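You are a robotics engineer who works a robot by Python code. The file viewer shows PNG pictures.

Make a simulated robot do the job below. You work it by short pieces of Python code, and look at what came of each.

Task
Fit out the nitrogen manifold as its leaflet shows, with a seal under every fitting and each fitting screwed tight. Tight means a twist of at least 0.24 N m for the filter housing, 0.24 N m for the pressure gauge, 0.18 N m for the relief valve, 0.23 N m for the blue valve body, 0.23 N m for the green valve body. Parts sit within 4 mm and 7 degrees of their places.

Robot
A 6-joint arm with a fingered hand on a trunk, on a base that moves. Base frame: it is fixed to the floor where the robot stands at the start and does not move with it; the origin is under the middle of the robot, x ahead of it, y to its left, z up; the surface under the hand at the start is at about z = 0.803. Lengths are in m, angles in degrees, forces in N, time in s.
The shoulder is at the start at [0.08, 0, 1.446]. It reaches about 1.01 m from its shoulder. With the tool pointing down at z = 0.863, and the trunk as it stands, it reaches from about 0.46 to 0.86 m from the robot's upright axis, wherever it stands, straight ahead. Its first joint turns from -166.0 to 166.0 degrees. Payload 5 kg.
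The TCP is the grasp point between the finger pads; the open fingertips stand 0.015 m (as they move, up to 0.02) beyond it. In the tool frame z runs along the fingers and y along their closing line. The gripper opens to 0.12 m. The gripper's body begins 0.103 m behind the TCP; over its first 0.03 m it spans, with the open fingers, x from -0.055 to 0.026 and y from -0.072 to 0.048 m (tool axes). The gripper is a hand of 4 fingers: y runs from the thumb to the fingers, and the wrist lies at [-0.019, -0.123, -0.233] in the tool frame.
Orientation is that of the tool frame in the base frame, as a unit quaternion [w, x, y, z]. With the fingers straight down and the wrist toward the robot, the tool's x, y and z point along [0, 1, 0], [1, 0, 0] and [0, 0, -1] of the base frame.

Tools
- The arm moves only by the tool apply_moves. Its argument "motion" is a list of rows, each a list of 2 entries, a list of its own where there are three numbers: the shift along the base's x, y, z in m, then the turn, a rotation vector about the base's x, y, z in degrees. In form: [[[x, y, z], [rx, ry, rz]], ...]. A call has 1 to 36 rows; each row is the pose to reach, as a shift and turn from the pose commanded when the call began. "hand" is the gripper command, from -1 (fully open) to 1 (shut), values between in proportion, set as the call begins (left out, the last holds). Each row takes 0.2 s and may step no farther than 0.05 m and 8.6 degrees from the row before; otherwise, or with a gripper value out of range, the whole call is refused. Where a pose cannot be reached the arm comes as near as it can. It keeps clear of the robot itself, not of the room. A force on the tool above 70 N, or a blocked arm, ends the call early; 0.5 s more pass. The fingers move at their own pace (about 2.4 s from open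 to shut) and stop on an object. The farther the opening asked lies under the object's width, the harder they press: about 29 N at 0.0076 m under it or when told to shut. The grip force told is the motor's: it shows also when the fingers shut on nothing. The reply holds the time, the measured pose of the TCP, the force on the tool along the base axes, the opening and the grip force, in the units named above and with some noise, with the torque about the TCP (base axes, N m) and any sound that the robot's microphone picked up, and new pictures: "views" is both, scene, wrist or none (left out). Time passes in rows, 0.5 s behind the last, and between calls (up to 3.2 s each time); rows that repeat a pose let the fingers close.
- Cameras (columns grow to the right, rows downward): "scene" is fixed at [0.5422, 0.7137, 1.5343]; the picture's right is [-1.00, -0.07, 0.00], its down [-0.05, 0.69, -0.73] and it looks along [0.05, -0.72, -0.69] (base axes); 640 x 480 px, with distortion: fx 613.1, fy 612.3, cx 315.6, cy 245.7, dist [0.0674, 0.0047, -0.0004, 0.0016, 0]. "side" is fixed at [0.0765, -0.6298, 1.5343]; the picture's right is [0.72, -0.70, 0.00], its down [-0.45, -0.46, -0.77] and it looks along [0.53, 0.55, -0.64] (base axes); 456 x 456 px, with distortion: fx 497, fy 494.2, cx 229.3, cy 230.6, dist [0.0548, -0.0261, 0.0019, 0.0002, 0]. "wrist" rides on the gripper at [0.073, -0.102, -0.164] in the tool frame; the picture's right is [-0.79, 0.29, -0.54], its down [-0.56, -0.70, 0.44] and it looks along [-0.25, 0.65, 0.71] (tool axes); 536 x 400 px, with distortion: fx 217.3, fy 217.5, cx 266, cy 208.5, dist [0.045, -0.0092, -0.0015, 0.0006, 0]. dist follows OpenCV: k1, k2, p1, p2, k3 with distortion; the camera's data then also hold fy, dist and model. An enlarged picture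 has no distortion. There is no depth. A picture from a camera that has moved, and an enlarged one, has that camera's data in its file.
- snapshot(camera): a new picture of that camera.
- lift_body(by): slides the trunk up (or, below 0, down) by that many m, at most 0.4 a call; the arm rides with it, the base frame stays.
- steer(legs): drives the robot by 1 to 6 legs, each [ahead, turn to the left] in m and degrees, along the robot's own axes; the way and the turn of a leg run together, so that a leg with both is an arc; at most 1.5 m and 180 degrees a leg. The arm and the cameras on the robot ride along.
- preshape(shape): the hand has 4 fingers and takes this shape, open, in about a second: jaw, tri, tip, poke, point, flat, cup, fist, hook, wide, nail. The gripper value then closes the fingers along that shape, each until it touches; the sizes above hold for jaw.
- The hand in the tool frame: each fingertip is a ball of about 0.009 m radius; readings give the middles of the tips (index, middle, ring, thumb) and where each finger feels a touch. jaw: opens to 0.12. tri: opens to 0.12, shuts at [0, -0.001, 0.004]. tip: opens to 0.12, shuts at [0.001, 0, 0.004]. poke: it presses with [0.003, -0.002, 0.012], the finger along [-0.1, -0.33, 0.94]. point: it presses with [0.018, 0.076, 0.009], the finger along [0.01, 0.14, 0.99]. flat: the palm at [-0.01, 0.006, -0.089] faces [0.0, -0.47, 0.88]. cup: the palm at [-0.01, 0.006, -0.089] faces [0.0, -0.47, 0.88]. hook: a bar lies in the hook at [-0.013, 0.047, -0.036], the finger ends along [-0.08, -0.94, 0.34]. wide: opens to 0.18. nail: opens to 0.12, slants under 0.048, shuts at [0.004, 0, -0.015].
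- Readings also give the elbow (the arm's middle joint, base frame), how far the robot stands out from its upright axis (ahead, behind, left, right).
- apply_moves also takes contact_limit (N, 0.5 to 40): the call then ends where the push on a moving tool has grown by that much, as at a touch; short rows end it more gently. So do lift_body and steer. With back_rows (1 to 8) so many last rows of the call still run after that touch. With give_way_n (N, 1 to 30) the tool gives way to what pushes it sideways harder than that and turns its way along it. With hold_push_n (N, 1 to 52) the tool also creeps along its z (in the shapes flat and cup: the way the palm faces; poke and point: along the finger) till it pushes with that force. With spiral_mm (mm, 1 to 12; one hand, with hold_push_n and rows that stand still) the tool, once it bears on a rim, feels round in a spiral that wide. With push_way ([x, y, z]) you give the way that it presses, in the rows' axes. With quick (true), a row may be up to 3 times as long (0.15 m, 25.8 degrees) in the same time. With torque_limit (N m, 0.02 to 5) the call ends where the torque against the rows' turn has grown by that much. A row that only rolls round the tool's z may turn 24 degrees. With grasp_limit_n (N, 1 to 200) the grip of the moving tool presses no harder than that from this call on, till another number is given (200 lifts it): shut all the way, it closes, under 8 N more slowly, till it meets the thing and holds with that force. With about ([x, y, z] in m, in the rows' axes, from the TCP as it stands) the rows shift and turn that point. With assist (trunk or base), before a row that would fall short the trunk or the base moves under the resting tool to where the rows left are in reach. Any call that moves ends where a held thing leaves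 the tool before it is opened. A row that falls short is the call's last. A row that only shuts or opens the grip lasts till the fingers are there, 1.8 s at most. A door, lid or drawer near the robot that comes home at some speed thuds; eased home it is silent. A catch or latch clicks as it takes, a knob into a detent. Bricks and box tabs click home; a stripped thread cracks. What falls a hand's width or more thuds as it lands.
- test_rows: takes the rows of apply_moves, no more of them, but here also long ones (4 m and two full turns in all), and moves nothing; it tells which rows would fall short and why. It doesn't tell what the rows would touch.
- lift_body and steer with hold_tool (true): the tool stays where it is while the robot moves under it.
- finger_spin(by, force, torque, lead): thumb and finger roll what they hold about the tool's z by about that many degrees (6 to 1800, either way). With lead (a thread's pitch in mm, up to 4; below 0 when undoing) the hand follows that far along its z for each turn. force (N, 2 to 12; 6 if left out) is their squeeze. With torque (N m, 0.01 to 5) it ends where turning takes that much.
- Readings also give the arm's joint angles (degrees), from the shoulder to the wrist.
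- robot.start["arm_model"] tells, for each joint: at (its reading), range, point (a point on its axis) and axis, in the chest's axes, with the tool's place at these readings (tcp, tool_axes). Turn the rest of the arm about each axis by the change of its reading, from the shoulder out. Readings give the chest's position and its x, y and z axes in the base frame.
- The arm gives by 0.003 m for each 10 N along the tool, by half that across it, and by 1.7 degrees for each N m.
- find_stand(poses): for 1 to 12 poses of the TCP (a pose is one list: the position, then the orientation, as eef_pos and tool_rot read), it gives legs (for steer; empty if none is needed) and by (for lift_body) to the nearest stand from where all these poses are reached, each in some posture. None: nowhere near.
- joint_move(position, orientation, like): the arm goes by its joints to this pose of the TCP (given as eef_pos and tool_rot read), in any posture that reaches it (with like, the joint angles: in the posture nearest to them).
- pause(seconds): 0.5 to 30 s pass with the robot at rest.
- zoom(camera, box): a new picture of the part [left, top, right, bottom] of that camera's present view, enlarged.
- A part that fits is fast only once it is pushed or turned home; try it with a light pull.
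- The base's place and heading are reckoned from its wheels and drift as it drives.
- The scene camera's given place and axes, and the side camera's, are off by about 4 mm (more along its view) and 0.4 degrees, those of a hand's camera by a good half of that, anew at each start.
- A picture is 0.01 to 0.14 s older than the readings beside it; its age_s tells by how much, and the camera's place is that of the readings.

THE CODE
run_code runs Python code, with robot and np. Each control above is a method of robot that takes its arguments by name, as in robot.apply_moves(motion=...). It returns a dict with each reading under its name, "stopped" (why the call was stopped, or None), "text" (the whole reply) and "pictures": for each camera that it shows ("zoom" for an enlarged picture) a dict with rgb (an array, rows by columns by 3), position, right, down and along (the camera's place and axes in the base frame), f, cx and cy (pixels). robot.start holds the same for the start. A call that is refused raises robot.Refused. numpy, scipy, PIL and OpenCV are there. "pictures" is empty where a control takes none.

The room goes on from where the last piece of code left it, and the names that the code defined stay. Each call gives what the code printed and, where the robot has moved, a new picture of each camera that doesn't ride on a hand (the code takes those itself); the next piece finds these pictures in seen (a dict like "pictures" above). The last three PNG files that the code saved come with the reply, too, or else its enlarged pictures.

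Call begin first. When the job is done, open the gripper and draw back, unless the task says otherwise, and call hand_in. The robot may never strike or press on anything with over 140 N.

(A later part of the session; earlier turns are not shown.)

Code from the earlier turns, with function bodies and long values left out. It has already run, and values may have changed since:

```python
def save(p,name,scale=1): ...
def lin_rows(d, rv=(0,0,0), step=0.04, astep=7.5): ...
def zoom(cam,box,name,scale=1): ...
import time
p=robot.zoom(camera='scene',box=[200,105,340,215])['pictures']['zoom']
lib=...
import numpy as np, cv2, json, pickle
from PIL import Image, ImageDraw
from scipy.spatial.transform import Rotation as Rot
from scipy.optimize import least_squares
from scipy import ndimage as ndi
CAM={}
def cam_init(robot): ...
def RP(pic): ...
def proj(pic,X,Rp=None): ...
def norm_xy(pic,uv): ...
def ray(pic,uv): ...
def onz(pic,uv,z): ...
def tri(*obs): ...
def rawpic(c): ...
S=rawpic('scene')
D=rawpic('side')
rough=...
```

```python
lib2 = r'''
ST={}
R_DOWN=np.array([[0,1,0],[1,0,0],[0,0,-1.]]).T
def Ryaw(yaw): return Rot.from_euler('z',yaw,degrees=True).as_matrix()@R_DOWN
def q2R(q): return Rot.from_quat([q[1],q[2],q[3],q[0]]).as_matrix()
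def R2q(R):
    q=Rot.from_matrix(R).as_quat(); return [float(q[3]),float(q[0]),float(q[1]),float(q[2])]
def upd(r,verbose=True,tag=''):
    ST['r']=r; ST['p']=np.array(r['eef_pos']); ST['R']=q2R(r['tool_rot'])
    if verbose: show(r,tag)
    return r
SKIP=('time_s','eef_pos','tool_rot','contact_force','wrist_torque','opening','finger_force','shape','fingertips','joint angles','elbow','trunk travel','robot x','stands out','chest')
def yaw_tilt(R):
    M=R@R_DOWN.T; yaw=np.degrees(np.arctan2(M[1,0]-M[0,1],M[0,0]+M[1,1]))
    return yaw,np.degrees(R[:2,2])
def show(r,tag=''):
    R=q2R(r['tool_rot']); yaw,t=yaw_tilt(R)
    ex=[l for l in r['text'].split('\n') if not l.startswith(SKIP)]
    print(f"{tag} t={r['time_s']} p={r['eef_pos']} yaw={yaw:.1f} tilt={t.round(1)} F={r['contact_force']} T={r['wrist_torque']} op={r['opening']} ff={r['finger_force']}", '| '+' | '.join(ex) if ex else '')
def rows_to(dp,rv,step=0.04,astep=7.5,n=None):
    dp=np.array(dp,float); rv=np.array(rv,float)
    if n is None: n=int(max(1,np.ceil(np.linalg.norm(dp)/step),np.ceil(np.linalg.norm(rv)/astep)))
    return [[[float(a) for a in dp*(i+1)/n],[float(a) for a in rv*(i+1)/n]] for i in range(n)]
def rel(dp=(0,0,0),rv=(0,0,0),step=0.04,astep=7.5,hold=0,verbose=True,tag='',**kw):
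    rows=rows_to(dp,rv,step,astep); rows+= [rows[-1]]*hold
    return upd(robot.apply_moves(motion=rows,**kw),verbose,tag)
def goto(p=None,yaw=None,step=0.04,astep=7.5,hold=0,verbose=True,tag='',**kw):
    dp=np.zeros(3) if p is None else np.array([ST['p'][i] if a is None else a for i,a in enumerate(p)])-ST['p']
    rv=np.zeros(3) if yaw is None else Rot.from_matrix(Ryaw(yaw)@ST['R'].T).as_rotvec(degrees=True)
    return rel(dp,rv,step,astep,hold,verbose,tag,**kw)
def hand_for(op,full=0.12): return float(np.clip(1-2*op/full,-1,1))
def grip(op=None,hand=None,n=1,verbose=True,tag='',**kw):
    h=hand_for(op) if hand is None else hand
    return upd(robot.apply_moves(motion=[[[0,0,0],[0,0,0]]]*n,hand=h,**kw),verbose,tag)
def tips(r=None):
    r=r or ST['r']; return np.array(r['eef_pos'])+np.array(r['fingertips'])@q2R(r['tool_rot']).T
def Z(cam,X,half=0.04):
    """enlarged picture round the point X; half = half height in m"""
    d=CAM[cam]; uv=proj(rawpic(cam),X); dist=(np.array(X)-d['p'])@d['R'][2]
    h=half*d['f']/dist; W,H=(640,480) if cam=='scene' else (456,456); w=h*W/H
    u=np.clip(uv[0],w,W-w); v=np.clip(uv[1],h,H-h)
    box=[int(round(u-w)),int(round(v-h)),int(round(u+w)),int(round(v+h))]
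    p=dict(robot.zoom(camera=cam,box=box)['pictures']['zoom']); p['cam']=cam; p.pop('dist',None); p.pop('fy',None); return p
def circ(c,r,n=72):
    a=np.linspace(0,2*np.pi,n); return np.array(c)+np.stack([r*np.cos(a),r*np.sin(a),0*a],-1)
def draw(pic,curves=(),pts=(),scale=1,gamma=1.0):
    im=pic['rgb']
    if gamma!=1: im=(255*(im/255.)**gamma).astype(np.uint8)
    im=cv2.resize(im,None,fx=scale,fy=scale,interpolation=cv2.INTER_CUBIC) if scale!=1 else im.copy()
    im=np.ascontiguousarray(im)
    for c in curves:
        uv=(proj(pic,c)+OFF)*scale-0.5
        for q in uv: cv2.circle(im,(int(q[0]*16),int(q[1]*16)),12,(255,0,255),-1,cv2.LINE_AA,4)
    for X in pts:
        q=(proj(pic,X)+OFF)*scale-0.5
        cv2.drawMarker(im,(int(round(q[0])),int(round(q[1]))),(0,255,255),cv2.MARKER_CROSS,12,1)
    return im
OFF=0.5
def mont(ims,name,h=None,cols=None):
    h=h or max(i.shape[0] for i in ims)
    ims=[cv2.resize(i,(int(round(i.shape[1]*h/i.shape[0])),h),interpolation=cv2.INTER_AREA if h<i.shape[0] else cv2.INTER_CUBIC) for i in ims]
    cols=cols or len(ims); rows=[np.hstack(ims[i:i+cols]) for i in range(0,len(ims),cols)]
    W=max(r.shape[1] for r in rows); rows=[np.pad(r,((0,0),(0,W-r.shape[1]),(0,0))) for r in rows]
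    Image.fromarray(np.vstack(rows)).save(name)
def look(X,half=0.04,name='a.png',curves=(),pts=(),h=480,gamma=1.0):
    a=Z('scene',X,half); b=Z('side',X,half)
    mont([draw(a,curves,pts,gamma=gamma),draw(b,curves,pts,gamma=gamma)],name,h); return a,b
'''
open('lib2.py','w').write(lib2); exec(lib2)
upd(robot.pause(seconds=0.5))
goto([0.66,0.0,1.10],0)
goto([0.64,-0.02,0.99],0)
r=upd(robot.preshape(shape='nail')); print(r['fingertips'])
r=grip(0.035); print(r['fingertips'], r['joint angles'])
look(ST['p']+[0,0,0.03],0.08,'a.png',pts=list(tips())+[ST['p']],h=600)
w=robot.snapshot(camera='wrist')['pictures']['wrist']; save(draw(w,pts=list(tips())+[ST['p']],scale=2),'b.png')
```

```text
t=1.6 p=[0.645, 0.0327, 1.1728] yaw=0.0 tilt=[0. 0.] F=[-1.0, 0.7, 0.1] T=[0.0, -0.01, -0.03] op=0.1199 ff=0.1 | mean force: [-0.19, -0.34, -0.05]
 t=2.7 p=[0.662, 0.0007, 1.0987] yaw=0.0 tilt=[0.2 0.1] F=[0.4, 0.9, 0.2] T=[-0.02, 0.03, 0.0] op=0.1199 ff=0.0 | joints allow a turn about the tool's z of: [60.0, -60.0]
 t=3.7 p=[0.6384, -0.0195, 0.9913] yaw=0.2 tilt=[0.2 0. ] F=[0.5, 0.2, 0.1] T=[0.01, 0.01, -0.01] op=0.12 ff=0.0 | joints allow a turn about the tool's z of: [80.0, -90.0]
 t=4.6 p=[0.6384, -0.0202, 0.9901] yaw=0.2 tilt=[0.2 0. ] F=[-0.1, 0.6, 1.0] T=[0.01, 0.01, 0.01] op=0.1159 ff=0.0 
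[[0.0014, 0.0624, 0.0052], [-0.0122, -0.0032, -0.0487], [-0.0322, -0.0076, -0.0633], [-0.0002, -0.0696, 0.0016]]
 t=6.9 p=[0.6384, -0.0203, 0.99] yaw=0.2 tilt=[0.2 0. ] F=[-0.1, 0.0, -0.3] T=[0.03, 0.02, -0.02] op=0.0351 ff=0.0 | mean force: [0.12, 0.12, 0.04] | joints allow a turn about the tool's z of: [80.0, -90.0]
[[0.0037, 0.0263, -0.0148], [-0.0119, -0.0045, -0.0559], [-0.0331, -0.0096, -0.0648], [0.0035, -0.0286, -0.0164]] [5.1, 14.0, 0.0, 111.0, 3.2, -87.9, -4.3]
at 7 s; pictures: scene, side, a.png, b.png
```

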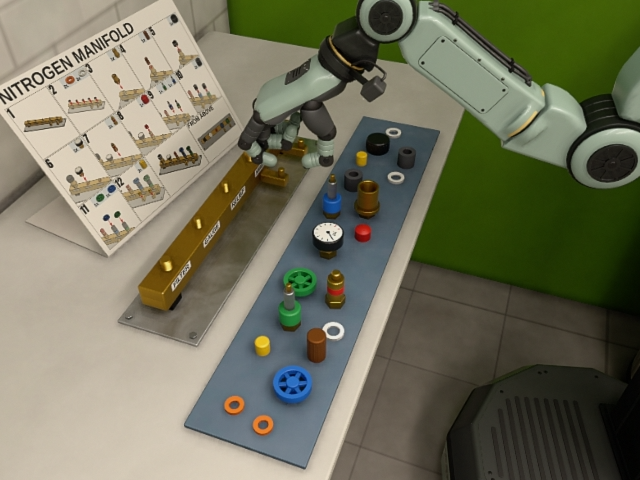

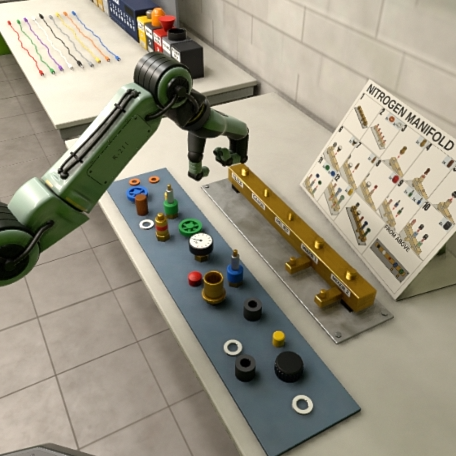

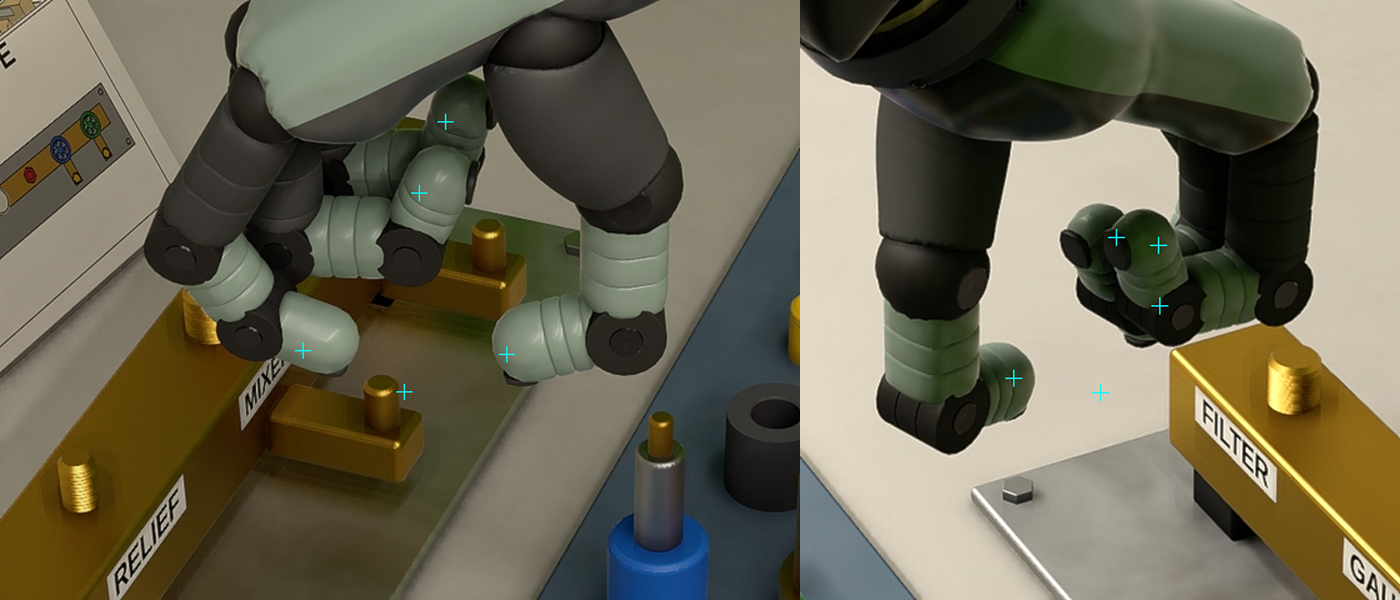

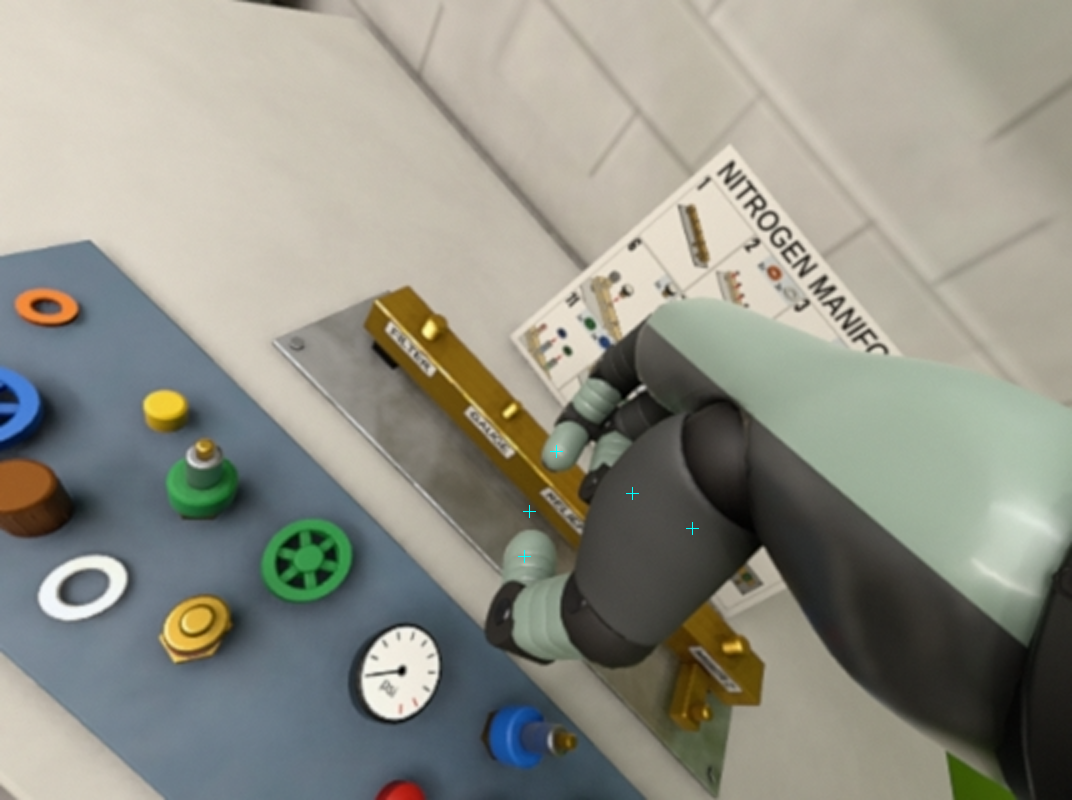

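```python
print('leaflet',tri((S,(107,255)),(D,(300,186))),tri((S,(246,134)),(D,(397,300))),onz(D,(370,78),1.05),tri((S,(-1,104)),(D,(370,78))))
P0={k:tri((S,a),(D,b))[0] for k,(a,b) in rough.items()}
P0['y1']=onz(S,(262,342),0.830)
def wraw():
    w=dict(robot.snapshot(camera='wrist')['pictures']['wrist']); w['cam']='wrist'; return w
def ZW(X,half=0.03,w=None):
    w=w or wraw(); uv=proj(w,X); R,p=RP(w); dist=(np.array(X)-p)@R[2]
    if dist<0.03: return None
    h=max(half*w['f']/dist,33); ww=h*536/400
    if not(0<uv[0]<536 and 0<uv[1]<400): return None
    u=np.clip(uv[0],ww,536-ww); v=np.clip(uv[1],h,400-h)
    p=dict(robot.zoom(camera='wrist',box=[int(round(u-ww)),int(round(v-h)),int(round(u+ww)),int(round(v+h))])['pictures']['zoom']); p['cam']='wrist'; return p
handpoly=np.array([[245,330],[238,300],[255,258],[268,215],[285,180],[325,145],[360,143],[440,170],[536,195],[536,400],[460,400],[370,285],[320,340]],np.int32)
feat=['or1','or2','wh1','wh2','wh3','y1','y2','red','gauge','s1','s2','s3','s4','s5','o1','o2']
WV=[]
def collect():
    w=wraw(); d={'raw':w,'p':ST['p'].copy(),'R':ST['R'].copy()}
    for k in feat:
        uv=proj(w,P0[k])
        if 15<uv[0]<521 and 15<uv[1]<385 and cv2.pointPolygonTest(handpoly,(float(uv[0]),float(uv[1])),True)<-10:
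            z=ZW(P0[k],0.03,w)
            if z is not None: d[k]=z
    WV.append(d); print([k for k in d if k in feat])
    return w
ims=[]
for p,y in [([0.64,-0.02,0.99],0),([0.62,0.12,0.98],0),([0.64,0.22,0.98],40),([0.66,0.10,0.99],-40),([0.66,-0.08,0.98],-50),([0.60,-0.22,0.98],-30),([0.55,-0.40,0.97],-30),([0.60,-0.30,0.97],-80),([0.66,-0.30,0.98],0)]:
    goto(p,y,hold=3)
    ims.append(collect()['rgb'])
mont(ims,'a.png',330,3)
```

```text
leaflet (array([ 0.94116619, -0.00295411,  0.80617056]), [0.004116882260991577, 0.004116882260991731]) (array([ 0.76643997, -0.38524056,  0.80883905]), [0.000433333915504251, 0.0004333339155043617]) [ 1.11388801 -0.04043149  1.05      ] (array([ 1.06652765, -0.06312569,  1.06246746]), [0.008936913131119635, 0.008936913131119845])
 t=7.8 p=[0.6406, -0.0183, 0.9906] yaw=0.2 tilt=[0.2 0. ] F=[0.1, 0.0, -0.1] T=[0.0, 0.0, -0.03] op=0.0349 ff=0.1 | mean force: [-0.08, 0.15, 0.19] | joints allow a turn about the tool's z of: [80.0, -90.0]
['wh1', 'y1', 'gauge', 's1', 's2', 's5', 'o2']
 t=9.5 p=[0.6204, 0.1183, 0.9814] yaw=-0.3 tilt=[-0.3  0. ] F=[-0.6, 1.5, 0.1] T=[-0.04, 0.0, 0.0] op=0.0349 ff=0.0 | mean force: [-0.17, 0.42, -0.37] | joints allow a turn about the tool's z of: [70.0, -100.0]
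['or1', 'or2', 'wh1', 'y1', 'gauge', 'o1', 'o2']
 t=11.3 p=[0.6382, 0.2191, 0.9795] yaw=39.9 tilt=[-0.1 -0.2] F=[-0.3, 0.3, 0.4] T=[0.0, 0.0, 0.0] op=0.0349 ff=0.0 | mean force: [0.16, 0.43, 0.19] | joints allow a turn about the tool's z of: [110.0, -100.0]
['or1', 'or2', 'y1']
 t=14.2 p=[0.6593, 0.1017, 0.9893] yaw=-40.0 tilt=[ 0.  -0.1] F=[0.0, -0.5, 0.7] T=[0.01, 0.01, -0.03] op=0.0349 ff=0.1 | mean force: [-0.07, -0.42, -0.04] | joints allow a turn about the tool's z of: [40.0, -150.0]
['or1', 'wh1', 'wh2', 'y1', 's1']
 t=15.9 p=[0.6607, -0.0801, 0.9787] yaw=-49.9 tilt=[0.4 0.3] F=[-0.4, 0.3, -1.0] T=[0.02, -0.02, 0.0] op=0.0349 ff=0.0 | mean force: [-0.16, -0.42, 0.03] | joints allow a turn about the tool's z of: [50.0, -140.0]
['wh2', 'wh3', 'gauge', 's2', 's3']
 t=17.8 p=[0.6009, -0.2219, 0.9828] yaw=-30.1 tilt=[ 0.  -0.3] F=[0.4, -0.1, -0.5] T=[0.02, -0.02, -0.02] op=0.0349 ff=0.1 | mean force: [-0.33, -0.04, -0.03] | joints allow a turn about the tool's z of: [80.0, -100.0]
['wh3', 's2', 's3', 's4', 'o1']
 t=19.4 p=[0.552, -0.3998, 0.9663] yaw=-30.0 tilt=[-0.1 -0.1] F=[-0.3, -0.3, 0.6] T=[-0.01, -0.03, 0.01] op=0.0349 ff=0.0 | mean force: [-0.16, -0.4, 0.19] | joints allow a turn about the tool's z of: [110.0, -110.0]
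['wh3', 'y2', 's4', 's5', 'o1', 'o2']
 t=21.6 p=[0.5982, -0.2986, 0.9719] yaw=-79.9 tilt=[0.1 0. ] F=[0.1, 0.2, -0.3] T=[0.0, -0.02, -0.02] op=0.0349 ff=0.0 | mean force: [-0.23, 0.15, 0.05] | joints allow a turn about the tool's z of: [40.0, -190.0]
['s4', 's5', 'o1', 'o2']
 t=24.5 p=[0.6605, -0.3015, 0.9804] yaw=0.0 tilt=[ 0.  -0.2] F=[0.8, -0.5, 0.3] T=[0.02, -0.03, -0.02] op=0.0349 ff=0.1 | mean force: [0.21, -0.08, 0.01] | joints allow a turn about the tool's z of: [150.0, -70.0]
['s2', 's3', 's4', 's5', 'o1', 'o2']
at 25 s; pictures: scene, side, a.png
```

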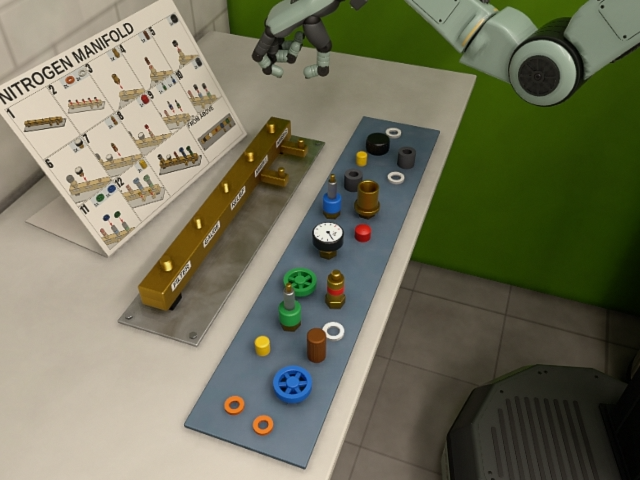

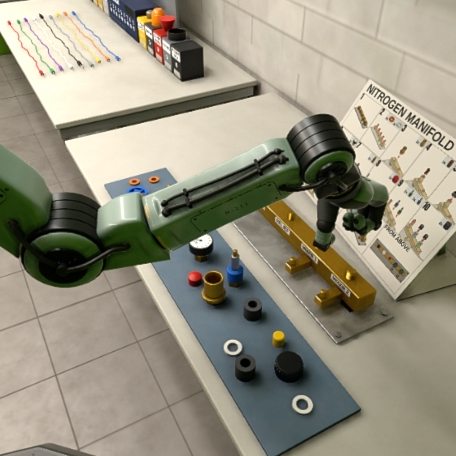

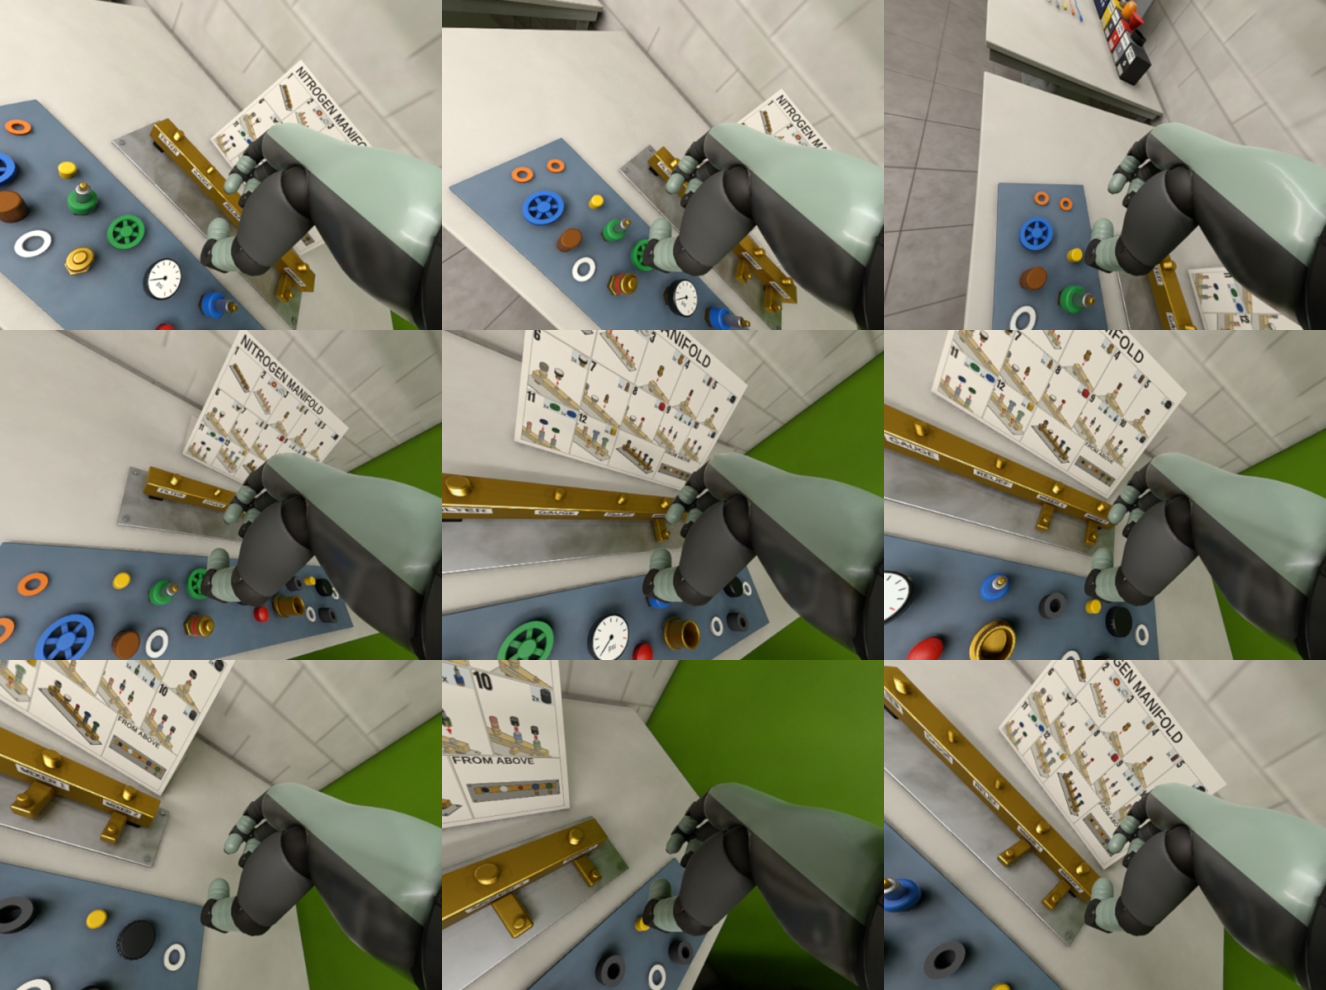

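```python
ims=[]
for p,y in [([0.56,-0.42,0.98],20),([0.56,-0.30,0.99],40),([0.56,-0.16,1.0],20),([0.70,0.02,1.0],50),([0.70,0.28,0.98],-20)]:
    goto(p,y,hold=3)
    ims.append(collect()['rgb'])
goto([0.70,0.10,1.12],0,hold=2)
FV={}
for k in P0:
    FV[k]={c:Z(c,P0[k]-[0,0,0.0 if k[0] in 'so' or P0[k][2]<0.84 else (P0[k][2]-0.81)/2],0.035 if P0[k][2]<0.85 or k[0] in 'so' else 0.05) for c in ['scene','side']}
mont(ims,'a.png',330,3)
mont([FV[k][c]['rgb'] for k in ['or1','wh1','wh3','y2','red','gauge'] for c in ['scene','side']],'b.png',240,4)
```

```text
t=26.4 p=[0.5592, -0.4208, 0.979] yaw=19.8 tilt=[ 0.3 -0.2] F=[-1.2, 0.2, -0.3] T=[0.0, 0.06, 0.01] op=0.0349 ff=0.0 | mean force: [-0.25, -0.67, -0.17] | joints allow a turn about the tool's z of: [190.0, -50.0]
['wh2', 'wh3', 'y2', 'gauge', 's2', 's3', 's4', 's5', 'o1', 'o2']
 t=28.0 p=[0.5605, -0.2995, 0.9907] yaw=40.4 tilt=[-0.4  0.2] F=[0.7, 0.9, -1.0] T=[-0.05, 0.06, -0.01] op=0.0349 ff=0.1 | mean force: [-0.23, 0.34, 0.36] | joints allow a turn about the tool's z of: [150.0, -20.0]
['or1', 'or2', 'wh1', 'wh2', 'y1', 'y2', 'red', 'gauge', 's1', 's2', 's3', 'o1']
 t=29.7 p=[0.5578, -0.1574, 1.0021] yaw=19.7 tilt=[ 0.1 -0.2] F=[-0.8, 0.2, 0.4] T=[0.0, -0.02, 0.02] op=0.0349 ff=0.1 | mean force: [0.03, 0.43, 0.21] | joints allow a turn about the tool's z of: [110.0, -30.0]
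['or1', 'or2', 'wh1', 'y1', 'red', 'gauge', 's1', 's2']
 t=31.6 p=[0.6999, 0.0172, 0.9967] yaw=50.1 tilt=[-0.2 -0.2] F=[-0.5, 0.2, 0.0] T=[-0.01, -0.04, -0.01] op=0.0349 ff=0.0 | mean force: [0.48, 0.23, -0.49] | joints allow a turn about the tool's z of: [140.0, -80.0]
['or1', 'or2', 'wh1', 'y1', 'gauge', 's3']
 t=34.3 p=[0.7038, 0.2807, 0.9811] yaw=-20.1 tilt=[ 0.2 -0.3] F=[-0.6, -0.3, 0.1] T=[-0.02, 0.0, -0.01] op=0.0349 ff=0.0 | mean force: [0.16, 0.06, -0.37] | joints allow a turn about the tool's z of: [60.0, -130.0]
['or1', 'or2']
 t=36.2 p=[0.6999, 0.1026, 1.121] yaw=0.2 tilt=[-0.   0.3] F=[0.1, -0.1, -0.2] T=[-0.04, 0.0, -0.04] op=0.0349 ff=0.2 | mean force: [-0.34, -0.23, 0.51] | joints allow a turn about the tool's z of: [50.0, -80.0]
at 36 s; pictures: scene, side, a.png, b.png
```

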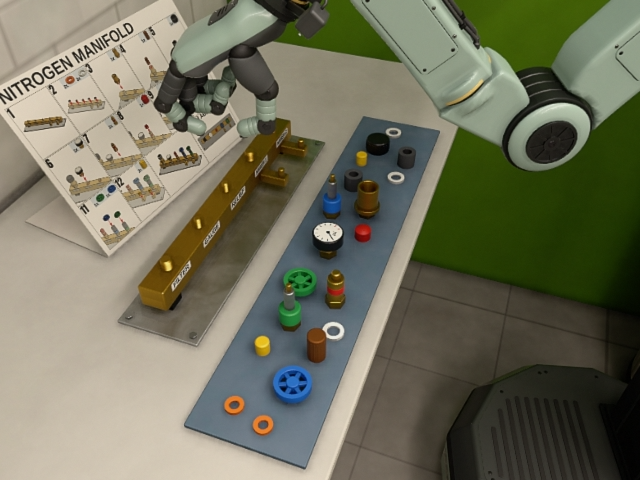

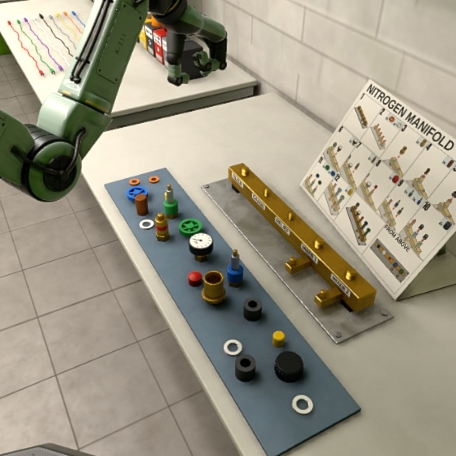

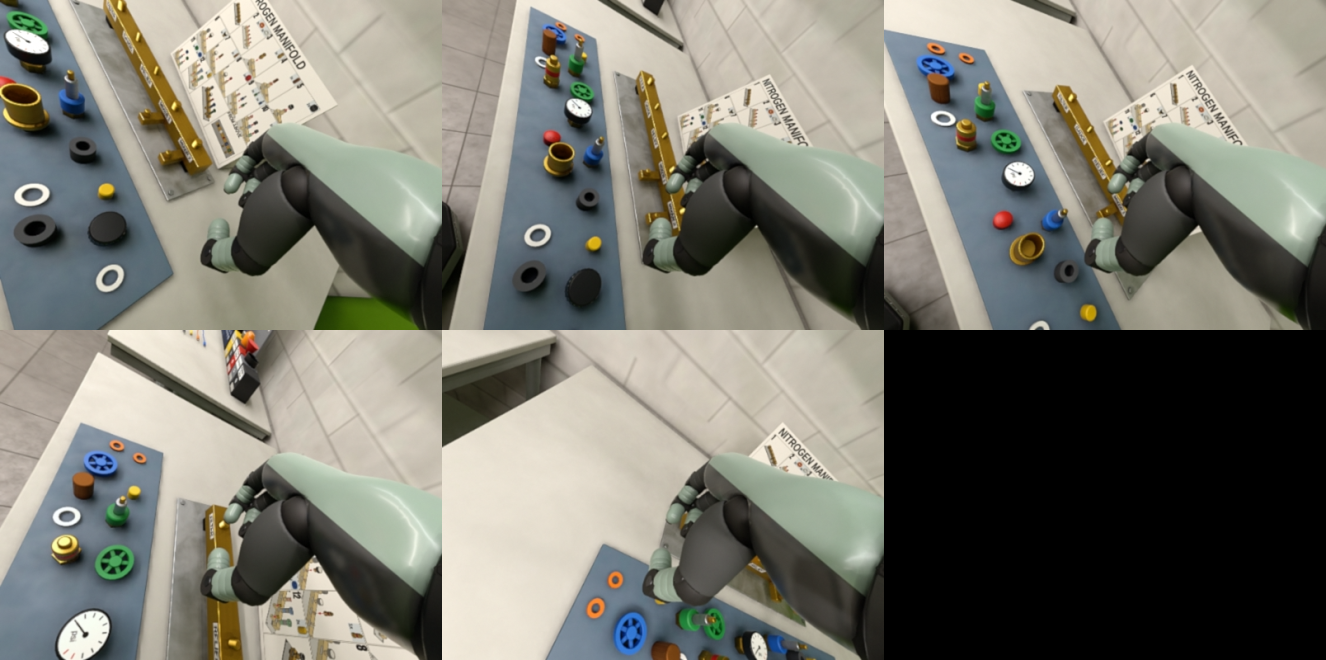

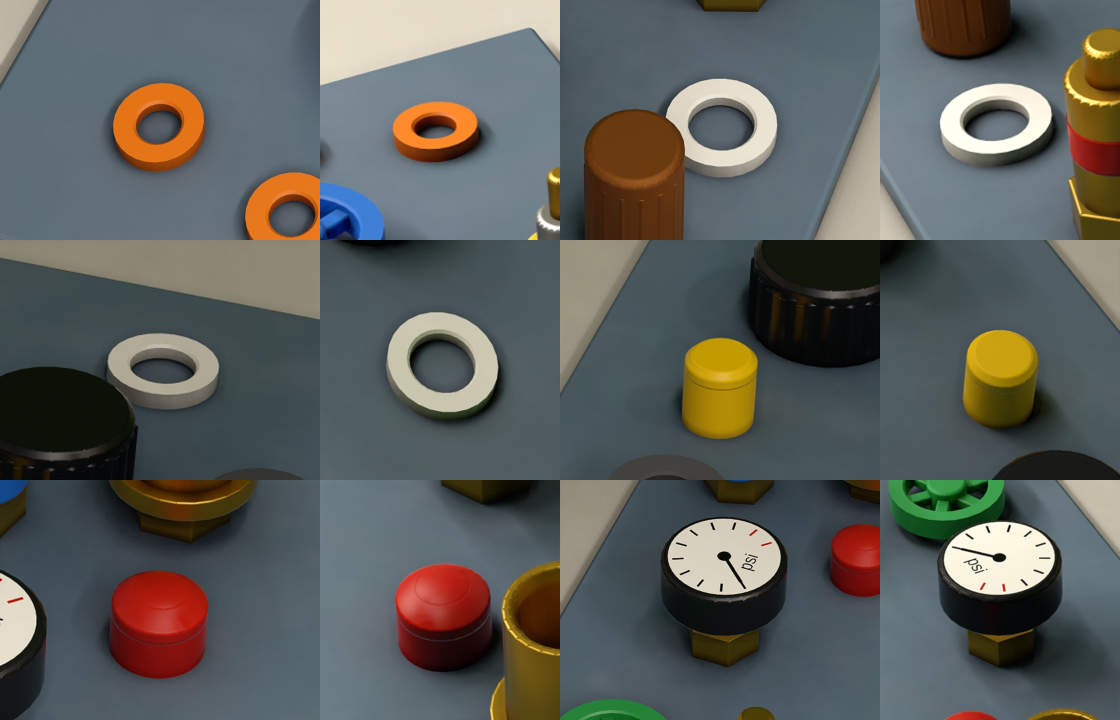

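```python
lib3=r'''
def score(rgb,kind):
    a=rgb.astype(np.float32); R_,G_,B_=a[...,0],a[...,1],a[...,2]
    if kind=='or': return R_-B_
    if kind=='y': return (R_+G_)/2-B_
    if kind=='red': return R_-(G_+B_)/2
    if kind=='wh': return np.minimum(np.minimum(R_,G_),B_)
    if kind=='blue': return B_-R_
    if kind=='green': return G_-(R_+B_)/2
    if kind=='dark': return -(R_+G_+B_)/3
    if kind=='lum': return (R_+G_+B_)/3
def sil_points(pic,c,prof,Rp=None,n=60,parts='all'):
    """silhouette of an upright solid of revolution; prof=[(z,r),..]; returns image points, normals"""
    P=np.concatenate([proj(pic,circ([c[0],c[1],z],r,120),Rp) for z,r in prof])
    h=cv2.convexHull(P.astype(np.float32))[:,0,:].astype(float)
    h=np.vstack([h,h[:1]]); s=np.r_[0,np.cumsum(np.linalg.norm(np.diff(h,axis=0),axis=1))]
    t=np.linspace(0,s[-1],n,endpoint=False)
    f=lambda t:np.stack([np.interp(t%s[-1],s,h[:,0]),np.interp(t%s[-1],s,h[:,1])],-1)
    q=f(t); tg=f(t+s[-1]/100)-f(t-s[-1]/100); nr=np.stack([tg[:,1],-tg[:,0]],-1); nr/=np.linalg.norm(nr,axis=1,keepdims=True)
    if np.mean(np.sum(nr*(q-q.mean(0)),1))<0: nr=-nr
    if parts=='top':
        up=proj(pic,np.array([c[0],c[1],prof[-1][0]+0.005]),Rp)-proj(pic,np.array([c[0],c[1],prof[-1][0]]),Rp); up/=np.linalg.norm(up)
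        m=nr@up>-0.15; q,nr=q[m],nr[m]
    return q,nr
def find_edges(sc,q,nr,w,minstep=20):
    ts=np.arange(-w,w+0.01,0.25); out=[]
    X=q[:,None,:]+ts[None,:,None]*nr[:,None,:]
    v=ndi.map_coordinates(sc,[X[...,1],X[...,0]],order=1,mode='nearest')
    g=-ndi.gaussian_filter1d(v,4,axis=1,order=1,mode='nearest')
    H,W=sc.shape
    for i in range(len(q)):
        j=np.argmax(g[i])
        if j<2 or j>len(ts)-3: continue
        if v[i,max(0,j-16)]-v[i,min(len(ts)-1,j+16)]<minstep: continue
        if 3<X[i,j,0]<W-3 and 3<X[i,j,1]<H-3: out.append(X[i,j])
    return np.array(out).reshape(-1,2)
def ray_dist(p,d,c,prof,nz=9):
    """signed distance of rays from an upright solid of revolution"""
    zs=[];rs=[]
    if len(prof)==1: zs=[prof[0][0]]; rs=[prof[0][1]]
    for (z0,r0),(z1,r1) in zip(prof[:-1],prof[1:]):
        k=np.linspace(0,1,nz if abs(z1-z0)>0.002 else 3); zs+=list(z0+(z1-z0)*k); rs+=list(r0+(r1-r0)*k)
    zs=np.array(zs); rs=np.array(rs)
    t=(zs[None,:]-p[2])/d[:,2:3]; x=p[0]+t*d[:,0:1]-c[0]; y=p[1]+t*d[:,1:2]-c[1]
    return np.min(np.hypot(x,y)-rs[None,:],axis=1)
def rays_n(n,R):
    d=np.c_[n,np.ones(len(n))]@R; return d/np.linalg.norm(d,axis=1,keepdims=True)
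'''
open('lib3.py','w').write(lib3); exec(lib3)
kinds={'or1':'or','or2':'or','wh1':'wh','wh2':'wh','wh3':'wh','y1':'y','y2':'y','gauge':'wh'}
fk=list(kinds)
def profile(k,g):
    zm,hs,ror,rwh,hy,ry,zg,rg=g
    if k[:2]=='or': return [(zm,ror),(zm+hs,ror)]
    if k[:2]=='wh': return [(zm,rwh),(zm+hs,rwh)]
    if k[0]=='y': return [(zm,ry),(zm+hy-0.0018,ry),(zm+hy,ry-0.002)]
    return [(zg,rg)]
g=np.array([0.809,0.005,0.0135,0.016,0.022,0.0105,0.857,0.0225])
views=[]
for k in fk:
    for c in ['scene','side']: views.append((k,c,FV[k][c],-1))
    for i,d in enumerate(WV):
        if k in d: views.append((k,'wrist',d[k],i))
C={k:P0[k][:2].copy() for k in fk}
corr={c:np.zeros(6) for c in ['scene','side','wrist']}
def Rp_of(c,pic,x):
    if c=='wrist': R0=np.array([pic['right'],pic['down'],pic['along']]); p0=np.array(pic['position'])
    else: R0,p0=CAM[c]['R0'],CAM[c]['p0']
    return Rot.from_rotvec(x[:3]).as_matrix()@R0, p0+x[3:]@R0
def detect(coarse):
    obs=[]
    for k,c,pic,i in views:
        Rp=Rp_of(c,pic,corr[c]); sc=ndi.gaussian_filter(score(pic['rgb'],kinds[k]),0.7)
        prof=profile(k,g); dist=np.linalg.norm(np.r_[C[k],prof[-1][0]]-Rp[1]); ppm=pic['f']/dist/1000
        if dist>0.42 and c=='wrist': continue
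        q,nr=sil_points(pic,C[k],prof,Rp,60,'all')
        if coarse:
            gy,gx=np.gradient(ndi.gaussian_filter(sc,0.8*ppm)); best=None
            rng=np.arange(-9*ppm,9*ppm,0.4*ppm); DX,DY=np.meshgrid(rng,rng)
            xx=q[:,0][None,None,:]+DX[...,None]; yy=q[:,1][None,None,:]+DY[...,None]
            e=-(ndi.map_coordinates(gx,[yy,xx],order=1)*nr[:,0]+ndi.map_coordinates(gy,[yy,xx],order=1)*nr[:,1])
            e=np.sqrt(np.clip(e,0,None)).mean(-1); j=np.unravel_index(np.argmax(e),e.shape); sh=np.array([DX[j],DY[j]])
        else: sh=0
        q,nr=sil_points(pic,C[k],prof,Rp,60,'top' if k[:2]=='wh' else 'all')
        E=find_edges(sc,q+sh,nr,(2.0 if coarse else 1.2)*ppm,25)
        if len(E)>15: obs.append((k,c,pic,i,norm_xy(pic,E),E))
    return obs
def unpack(x):
    cr={'scene':x[0:6],'side':x[6:12],'wrist':x[12:18]}; g=x[18:26]; C={k:x[26+2*i:28+2*i] for i,k in enumerate(fk)}; return cr,g,C
def resid(x,obs,split=False):
    cr,g,C=unpack(x); out=[]
    for k,c,pic,i,n,E in obs:
        R,p=Rp_of(c,pic,cr[c]); out.append(ray_dist(p,rays_n(n,R),C[k],profile(k,g))/0.0003*(1 if split else 0.4))
    if split: return out
    for c in cr: out.append(cr[c][:3]/np.radians(0.4)*0.5); out.append(cr[c][3:]/0.004*0.5)
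    return np.concatenate(out)
for it in range(3):
    obs=detect(it<2)
    x0=np.r_[corr['scene'],corr['side'],corr['wrist'],g,np.concatenate([C[k] for k in fk])]
    s=least_squares(resid,x0,args=(obs,),loss='soft_l1',f_scale=0.5,x_scale=0.001,max_nfev=30)
    corr,g,C=unpack(s.x.copy())
    print(it,len(obs),s.cost,g.round(4))
for c in corr: print(c,np.degrees(corr[c][:3]).round(2),(corr[c][3:]*1000).round(1))
print({k:v.round(4) for k,v in C.items()})
print([(o[0],o[1][:2],o[3],round(float(np.sqrt(np.median(r**2))*0.3),2)) for o,r in zip(obs,resid(s.x,obs,True))])
```

```text
0 37 325.33785356270243 [0.8089 0.0054 0.0129 0.016  0.0222 0.0104 0.8575 0.023 ]
1 43 435.4145569436985 [0.8061 0.0055 0.0128 0.0159 0.022  0.0104 0.8546 0.023 ]
2 43 183.59770633956504 [0.8147 0.0054 0.0128 0.016  0.0218 0.0104 0.863  0.023 ]
scene [0.31 0.04 0.42] [-5.6 -8.5  2. ]
side [ 0.01 -0.05 -0.09] [ 3.1 -7.1  1.6]
wrist [-0.18  0.5  -0.55] [ 3.6 -2.7 -6.4]
{'or1': array([0.6862, 0.2703]), 'or2': array([0.6441, 0.2961]), 'wh1': array([0.5616, 0.136 ]), 'wh2': array([ 0.4618, -0.2462]), 'wh3': array([ 0.4642, -0.4005]), 'y1': array([0.6612, 0.1758]), 'y2': array([ 0.5292, -0.2933]), 'gauge': array([ 0.5803, -0.0323])}
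[('or1', 'sc', -1, 0.15), ('or1', 'si', -1, 0.12), ('or1', 'wr', 1, 0.59), ('or1', 'wr', 2, 0.46), ('or1', 'wr', 3, 0.32), ('or1', 'wr', 13, 0.11), ('or2', 'sc', -1, 0.11), ('or2', 'si', -1, 0.15), ('or2', 'wr', 1, 0.42), ('or2', 'wr', 2, 0.67), ('or2', 'wr', 13, 0.12), ('wh1', 'sc', -1, 0.09), ('wh1', 'si', -1, 0.12), ('wh1', 'wr', 0, 0.49), ('wh1', 'wr', 1, 0.77), ('wh1', 'wr', 3, 0.47), ('wh1', 'wr', 12, 0.11), ('wh2', 'sc', -1, 0.11), ('wh2', 'si', -1, 0.09), ('wh2', 'wr', 9, 0.22), ('wh3', 'sc', -1, 0.05), ('wh3', 'si', -1, 0.15), ('wh3', 'wr', 6, 0.52), ('wh3', 'wr', 9, 0.19), ('y1', 'sc', -1, 0.18), ('y1', 'si', -1, 0.13), ('y1', 'wr', 0, 0.51), ('y1', 'wr', 1, 0.7), ('y1', 'wr', 2, 0.62), ('y1', 'wr', 3, 0.28), ('y1', 'wr', 12, 0.21), ('y2', 'sc', -1, 0.07), ('y2', 'si', -1, 0.07), ('y2', 'wr', 6, 0.3), ('y2', 'wr', 9, 0.12), ('y2', 'wr', 10, 0.65), ('gauge', 'sc', -1, 0.13), ('gauge', 'si', -1, 0.16), ('gauge', 'wr', 0, 0.72), ('gauge', 'wr', 1, 0.16), ('gauge', 'wr', 4, 0.15), ('gauge', 'wr', 11, 0.09), ('gauge', 'wr', 12, 0.15)]
at 36 s; pictures: none, as the robot has not moved
```

```python
d=WV[9]
for k in ['raw']+[k for k in feat if k in d][:5]: print(d[k]['position'],d[k]['along'],d[k]['right'],d[k]['f'],d[k]['rgb'].shape)
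PP=[];
for i in range(6):
    r=robot.pause(seconds=0.5); PP.append(r['eef_pos']+r['tool_rot'])
print(np.array(PP))
t0=time.time()
for it in range(3):
    obs=detect(it<1)
    x0=np.r_[corr['scene'],corr['side'],corr['wrist'],g,np.concatenate([C[k] for k in fk])]
    s=least_squares(resid,x0,args=(obs,),loss='soft_l1',f_scale=1.0,x_scale='jac',max_nfev=100)
    corr,g,C=unpack(s.x.copy())
    print(it,len(obs),s.cost,g.round(4),s.nfev,time.time()-t0)
for c in corr: print(c,np.degrees(corr[c][:3]).round(2),(corr[c][3:]*1000).round(1))
print({k:v.round(4) for k,v in C.items()})
print([(o[0],o[1][:2],o[3],round(float(np.sqrt(np.median(r**2))*0.3),2)) for o,r in zip(obs,resid(s.x,obs,True))])
```

```text
[ 0.4383 -0.3857  1.1417] [ 0.7017 -0.0167 -0.7123] [ 0.5371 -0.6445  0.5442] 217.3 (400, 536, 3)
[ 0.4383 -0.3857  1.1417] [ 0.7017 -0.0167 -0.7123] [ 0.5371 -0.6445  0.5442] 1336.9 (396, 536, 3)
[ 0.4383 -0.3857  1.1417] [ 0.7017 -0.0167 -0.7123] [ 0.5371 -0.6445  0.5442] 1328.5 (396, 536, 3)
[ 0.4383 -0.3857  1.1417] [ 0.7017 -0.0167 -0.7123] [ 0.5371 -0.6445  0.5442] 1316.9 (396, 536, 3)
[ 0.4383 -0.3857  1.1417] [ 0.7017 -0.0167 -0.7123] [ 0.5371 -0.6445  0.5442] 1350.6 (396, 536, 3)
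[ 0.4383 -0.3857  1.1417] [ 0.7017 -0.0167 -0.7123] [ 0.5371 -0.6445  0.5442] 1361.1 (396, 536, 3)
[[ 0.6998  0.1011  1.1199 -0.002   0.707   0.707   0.002 ]
 [ 0.6997  0.1009  1.12   -0.002   0.707   0.707   0.002 ]
 [ 0.6997  0.1009  1.12   -0.002   0.707   0.707   0.002 ]
 [ 0.6997  0.1009  1.12   -0.002   0.707   0.707   0.002 ]
 [ 0.6997  0.1008  1.12   -0.002   0.707   0.707   0.002 ]
 [ 0.6997  0.1008  1.12   -0.002   0.707   0.707   0.002 ]]
0 43 665.7770904182296 [0.8014 0.0056 0.0127 0.0159 0.0222 0.0104 0.8501 0.023 ] 13 3.136704921722412
1 43 271.22596271355343 [0.8115 0.0055 0.0127 0.0159 0.0219 0.0104 0.86   0.023 ] 5 4.576799631118774
2 42 237.9828628268691 [0.8132 0.0055 0.0127 0.016  0.0218 0.0104 0.8616 0.023 ] 4 5.753307580947876
scene [0.35 0.01 0.46] [-6.1 -8.2  2.7]
side [ 0.03 -0.01 -0.13] [ 3.9 -6.3  2.7]
wrist [-0.18  0.5  -0.53] [ 2.8 -2.1 -5.5]
{'or1': array([0.6861, 0.2703]), 'or2': array([0.644 , 0.2961]), 'wh1': array([0.5615, 0.1359]), 'wh2': array([ 0.4617, -0.2462]), 'wh3': array([ 0.4641, -0.4005]), 'y1': array([0.6611, 0.1757]), 'y2': array([ 0.5291, -0.2934]), 'gauge': array([ 0.5803, -0.0324])}
[('or1', 'sc', -1, 0.19), ('or1', 'si', -1, 0.14), ('or1', 'wr', 1, 0.58), ('or1', 'wr', 2, 0.51), ('or1', 'wr', 3, 0.34), ('or1', 'wr', 13, 0.07), ('or2', 'sc', -1, 0.14), ('or2', 'si', -1, 0.21), ('or2', 'wr', 1, 0.4), ('or2', 'wr', 2, 0.67), ('or2', 'wr', 13, 0.12), ('wh1', 'sc', -1, 0.14), ('wh1', 'si', -1, 0.14), ('wh1', 'wr', 1, 0.7), ('wh1', 'wr', 3, 0.54), ('wh1', 'wr', 12, 0.09), ('wh2', 'sc', -1, 0.12), ('wh2', 'si', -1, 0.13), ('wh2', 'wr', 9, 0.19), ('wh3', 'sc', -1, 0.12), ('wh3', 'si', -1, 0.18), ('wh3', 'wr', 6, 0.48), ('wh3', 'wr', 9, 0.27), ('y1', 'sc', -1, 0.19), ('y1', 'si', -1, 0.1), ('y1', 'wr', 0, 0.49), ('y1', 'wr', 1, 0.69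), ('y1', 'wr', 2, 0.68), ('y1', 'wr', 3, 0.36), ('y1', 'wr', 12, 0.22), ('y2', 'sc', -1, 0.06), ('y2', 'si', -1, 0.08), ('y2', 'wr', 6, 0.3), ('y2', 'wr', 9, 0.14), ('y2', 'wr', 10, 0.61), ('gauge', 'sc', -1, 0.16), ('gauge', 'si', -1, 0.19), ('gauge', 'wr', 0, 0.71), ('gauge', 'wr', 1, 0.16), ('gauge', 'wr', 4, 0.23), ('gauge', 'wr', 11, 0.17), ('gauge', 'wr', 12, 0.16)]
at 39 s; pictures: scene, side
```

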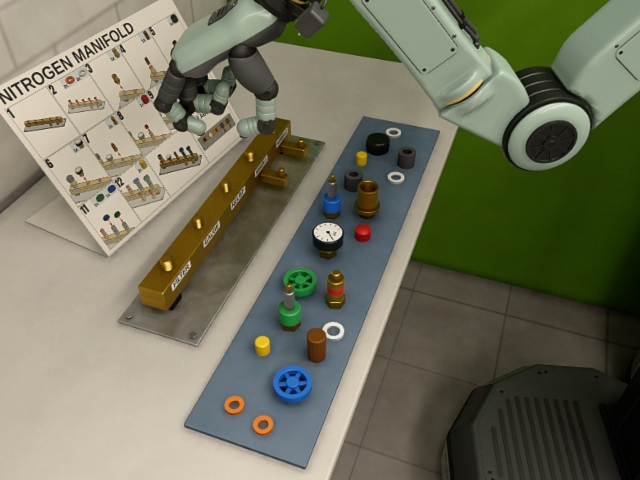

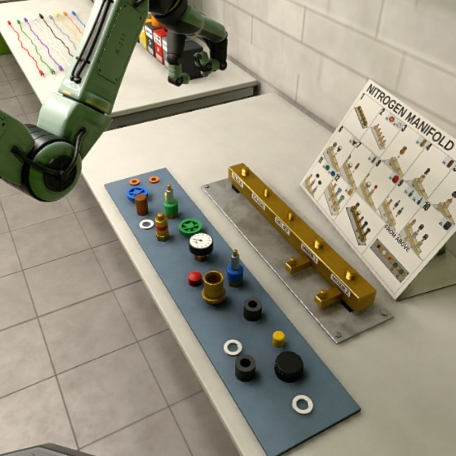

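```python
lib4=r'''
def settle(t=1.0,verbose=False,tag=''): return upd(robot.pause(seconds=t),verbose,tag)
def gotoR(p,R,step=0.04,astep=7.5,tol=0.0004,verbose=True,tag='',it=2,**kw):
    """free-air move from a settled pose, ends settled"""
    p=np.array([ST['p'][i] if a is None else a for i,a in enumerate(p)],float)
    for i in range(it):
        rv=Rot.from_matrix(R@ST['R'].T).as_rotvec(degrees=True)
        if i>0 and np.linalg.norm(p-ST['p'])<tol and np.linalg.norm(rv)<0.3: break
        r=rel(p-ST['p'],rv,step,astep,verbose=False,**kw)
        bad=r['stopped'] or 'out of reach' in r['text']
        if bad: show(r,tag+' STOP'); settle(1.0); raise RuntimeError('move stopped: '+str(r['stopped']))
        settle(1.0)
    if verbose: show(ST['r'],tag)
    return ST['r']
def go(p,yaw=None,**kw):
    if yaw is None: yaw=round(yaw_tilt(ST['R'])[0])
    return gotoR(p,Ryaw(yaw),**kw)
'''
open('lib4.py','w').write(lib4); exec(lib4)
settle()
WV_old=WV; WV=[]
def Rt(yaw,rx=0,ry=0): return Rot.from_rotvec([rx,ry,0],degrees=True).as_matrix()@Ryaw(yaw)
ims=[]
for p,R in [([0.70,0.26,1.0],Rt(-20)),([0.66,0.18,1.0],Rt(30,0,20)),([0.68,0.10,1.0],Rt(0,-20,0)),([0.66,0.10,1.0],Rt(10,20,0)),([0.70,0.02,1.0],Rt(50)),([0.66,-0.02,1.0],Rt(-30,0,-15)),([0.62,-0.16,1.0],Rt(20,0,20)),([0.58,-0.30,1.0],Rt(40)),([0.58,-0.40,1.0],Rt(10,-20,0)),([0.56,-0.42,1.0],Rt(20,15,15)),([0.55,-0.40,0.99],Rt(-30))]:
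    gotoR(p,R,it=1); settle(0.5)
    ims.append(collect()['rgb'])
mont(ims,'a.png',250,4)
```

```text
t=42.8 p=[0.6979, 0.2595, 1.0006] yaw=-20.0 tilt=[0.1 0.1] F=[0.0, -0.9, -0.4] T=[0.01, -0.01, -0.02] op=0.0349 ff=0.0 | mean force: [0.03, -0.03, -0.05]
['or1', 'or2']
 t=46.2 p=[0.6615, 0.1819, 0.9999] yaw=30.3 tilt=[-19.4  -0. ] F=[-0.2, 0.7, 0.8] T=[0.04, 0.04, 0.02] op=0.0349 ff=0.1 | mean force: [-0.02, 0.15, 0.09]
['or1', 'or2', 'wh1', 'y1', 's2']
 t=49.4 p=[0.6792, 0.0984, 0.9978] yaw=-0.2 tilt=[ -0.1 -19.7] F=[-0.2, 0.3, 0.3] T=[0.01, 0.02, 0.01] op=0.0349 ff=0.1 | mean force: [-0.09, 0.09, -0.12]
['or1', 'wh1', 'y1', 's1', 's5', 'o1']
 t=52.5 p=[0.6593, 0.0977, 1.0018] yaw=10.0 tilt=[-0.4 19.8] F=[0.8, 0.3, -0.2] T=[0.02, 0.01, -0.04] op=0.0349 ff=0.0 | mean force: [0.25, 0.27, -0.07]
['or1', 'or2', 'wh1', 'y1']
 t=55.6 p=[0.6983, 0.022, 1.0002] yaw=50.0 tilt=[0.4 0.4] F=[-0.1, 0.6, 0.4] T=[0.02, 0.01, 0.0] op=0.0349 ff=0.1 | mean force: [-0.14, -0.03, -0.09]
['or1', 'or2', 'wh1', 'y1', 'gauge']
 t=59.6 p=[0.6625, -0.0206, 0.9996] yaw=-29.7 tilt=[14.8 -0.2] F=[-0.4, -1.4, -0.8] T=[0.0, 0.03, -0.01] op=0.0349 ff=0.0 | mean force: [0.0, -0.07, 0.02]
['s1', 's2']
 t=63.4 p=[0.6195, -0.1599, 1.0007] yaw=19.8 tilt=[-19.7   0.2] F=[-0.8, 0.7, -0.3] T=[0.02, 0.01, 0.02] op=0.0349 ff=0.1 | mean force: [-0.1, -0.24, -0.11]
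['or1', 'or2', 'wh1', 'y1', 'y2', 'red', 'gauge', 's1', 's2']
 t=66.2 p=[0.5801, -0.2994, 0.9994] yaw=39.9 tilt=[-0.  -0.1] F=[-0.2, 0.8, 0.2] T=[-0.01, -0.01, -0.04] op=0.0349 ff=0.0 | mean force: [0.1, 0.14, 0.09]
['or1', 'or2', 'wh1', 'wh2', 'y1', 'y2', 'red', 'gauge', 's1', 's2', 's3', 'o1']
 t=69.2 p=[0.5801, -0.3991, 1.0005] yaw=9.8 tilt=[ -0.2 -19.6] F=[0.3, -0.1, -0.1] T=[-0.02, 0.01, -0.02] op=0.0349 ff=0.0 | mean force: [-0.09, 0.01, 0.09]
['wh3', 'y2', 's4', 's5', 'o1', 'o2']
 t=72.3 p=[0.5602, -0.4217, 1.0008] yaw=20.1 tilt=[-14.5  14.8] F=[0.5, -0.4, -0.4] T=[0.0, 0.03, 0.02] op=0.0349 ff=0.1 | mean force: [0.38, -0.14, 0.08]
['or1', 'or2', 'wh1', 'wh2', 'wh3', 'y1', 'y2', 'red', 'gauge', 's1', 's2', 's3', 's4', 's5', 'o1', 'o2']
 t=75.9 p=[0.5498, -0.3992, 0.9877] yaw=-30.0 tilt=[-0.3 -0.2] F=[-0.3, 0.9, 0.2] T=[-0.01, -0.01, -0.03] op=0.0349 ff=0.0 | mean force: [0.09, -0.08, -0.08]
['wh3', 'y2', 's4', 's5', 'o1', 'o2']
at 76 s; pictures: scene, side, a.png
```

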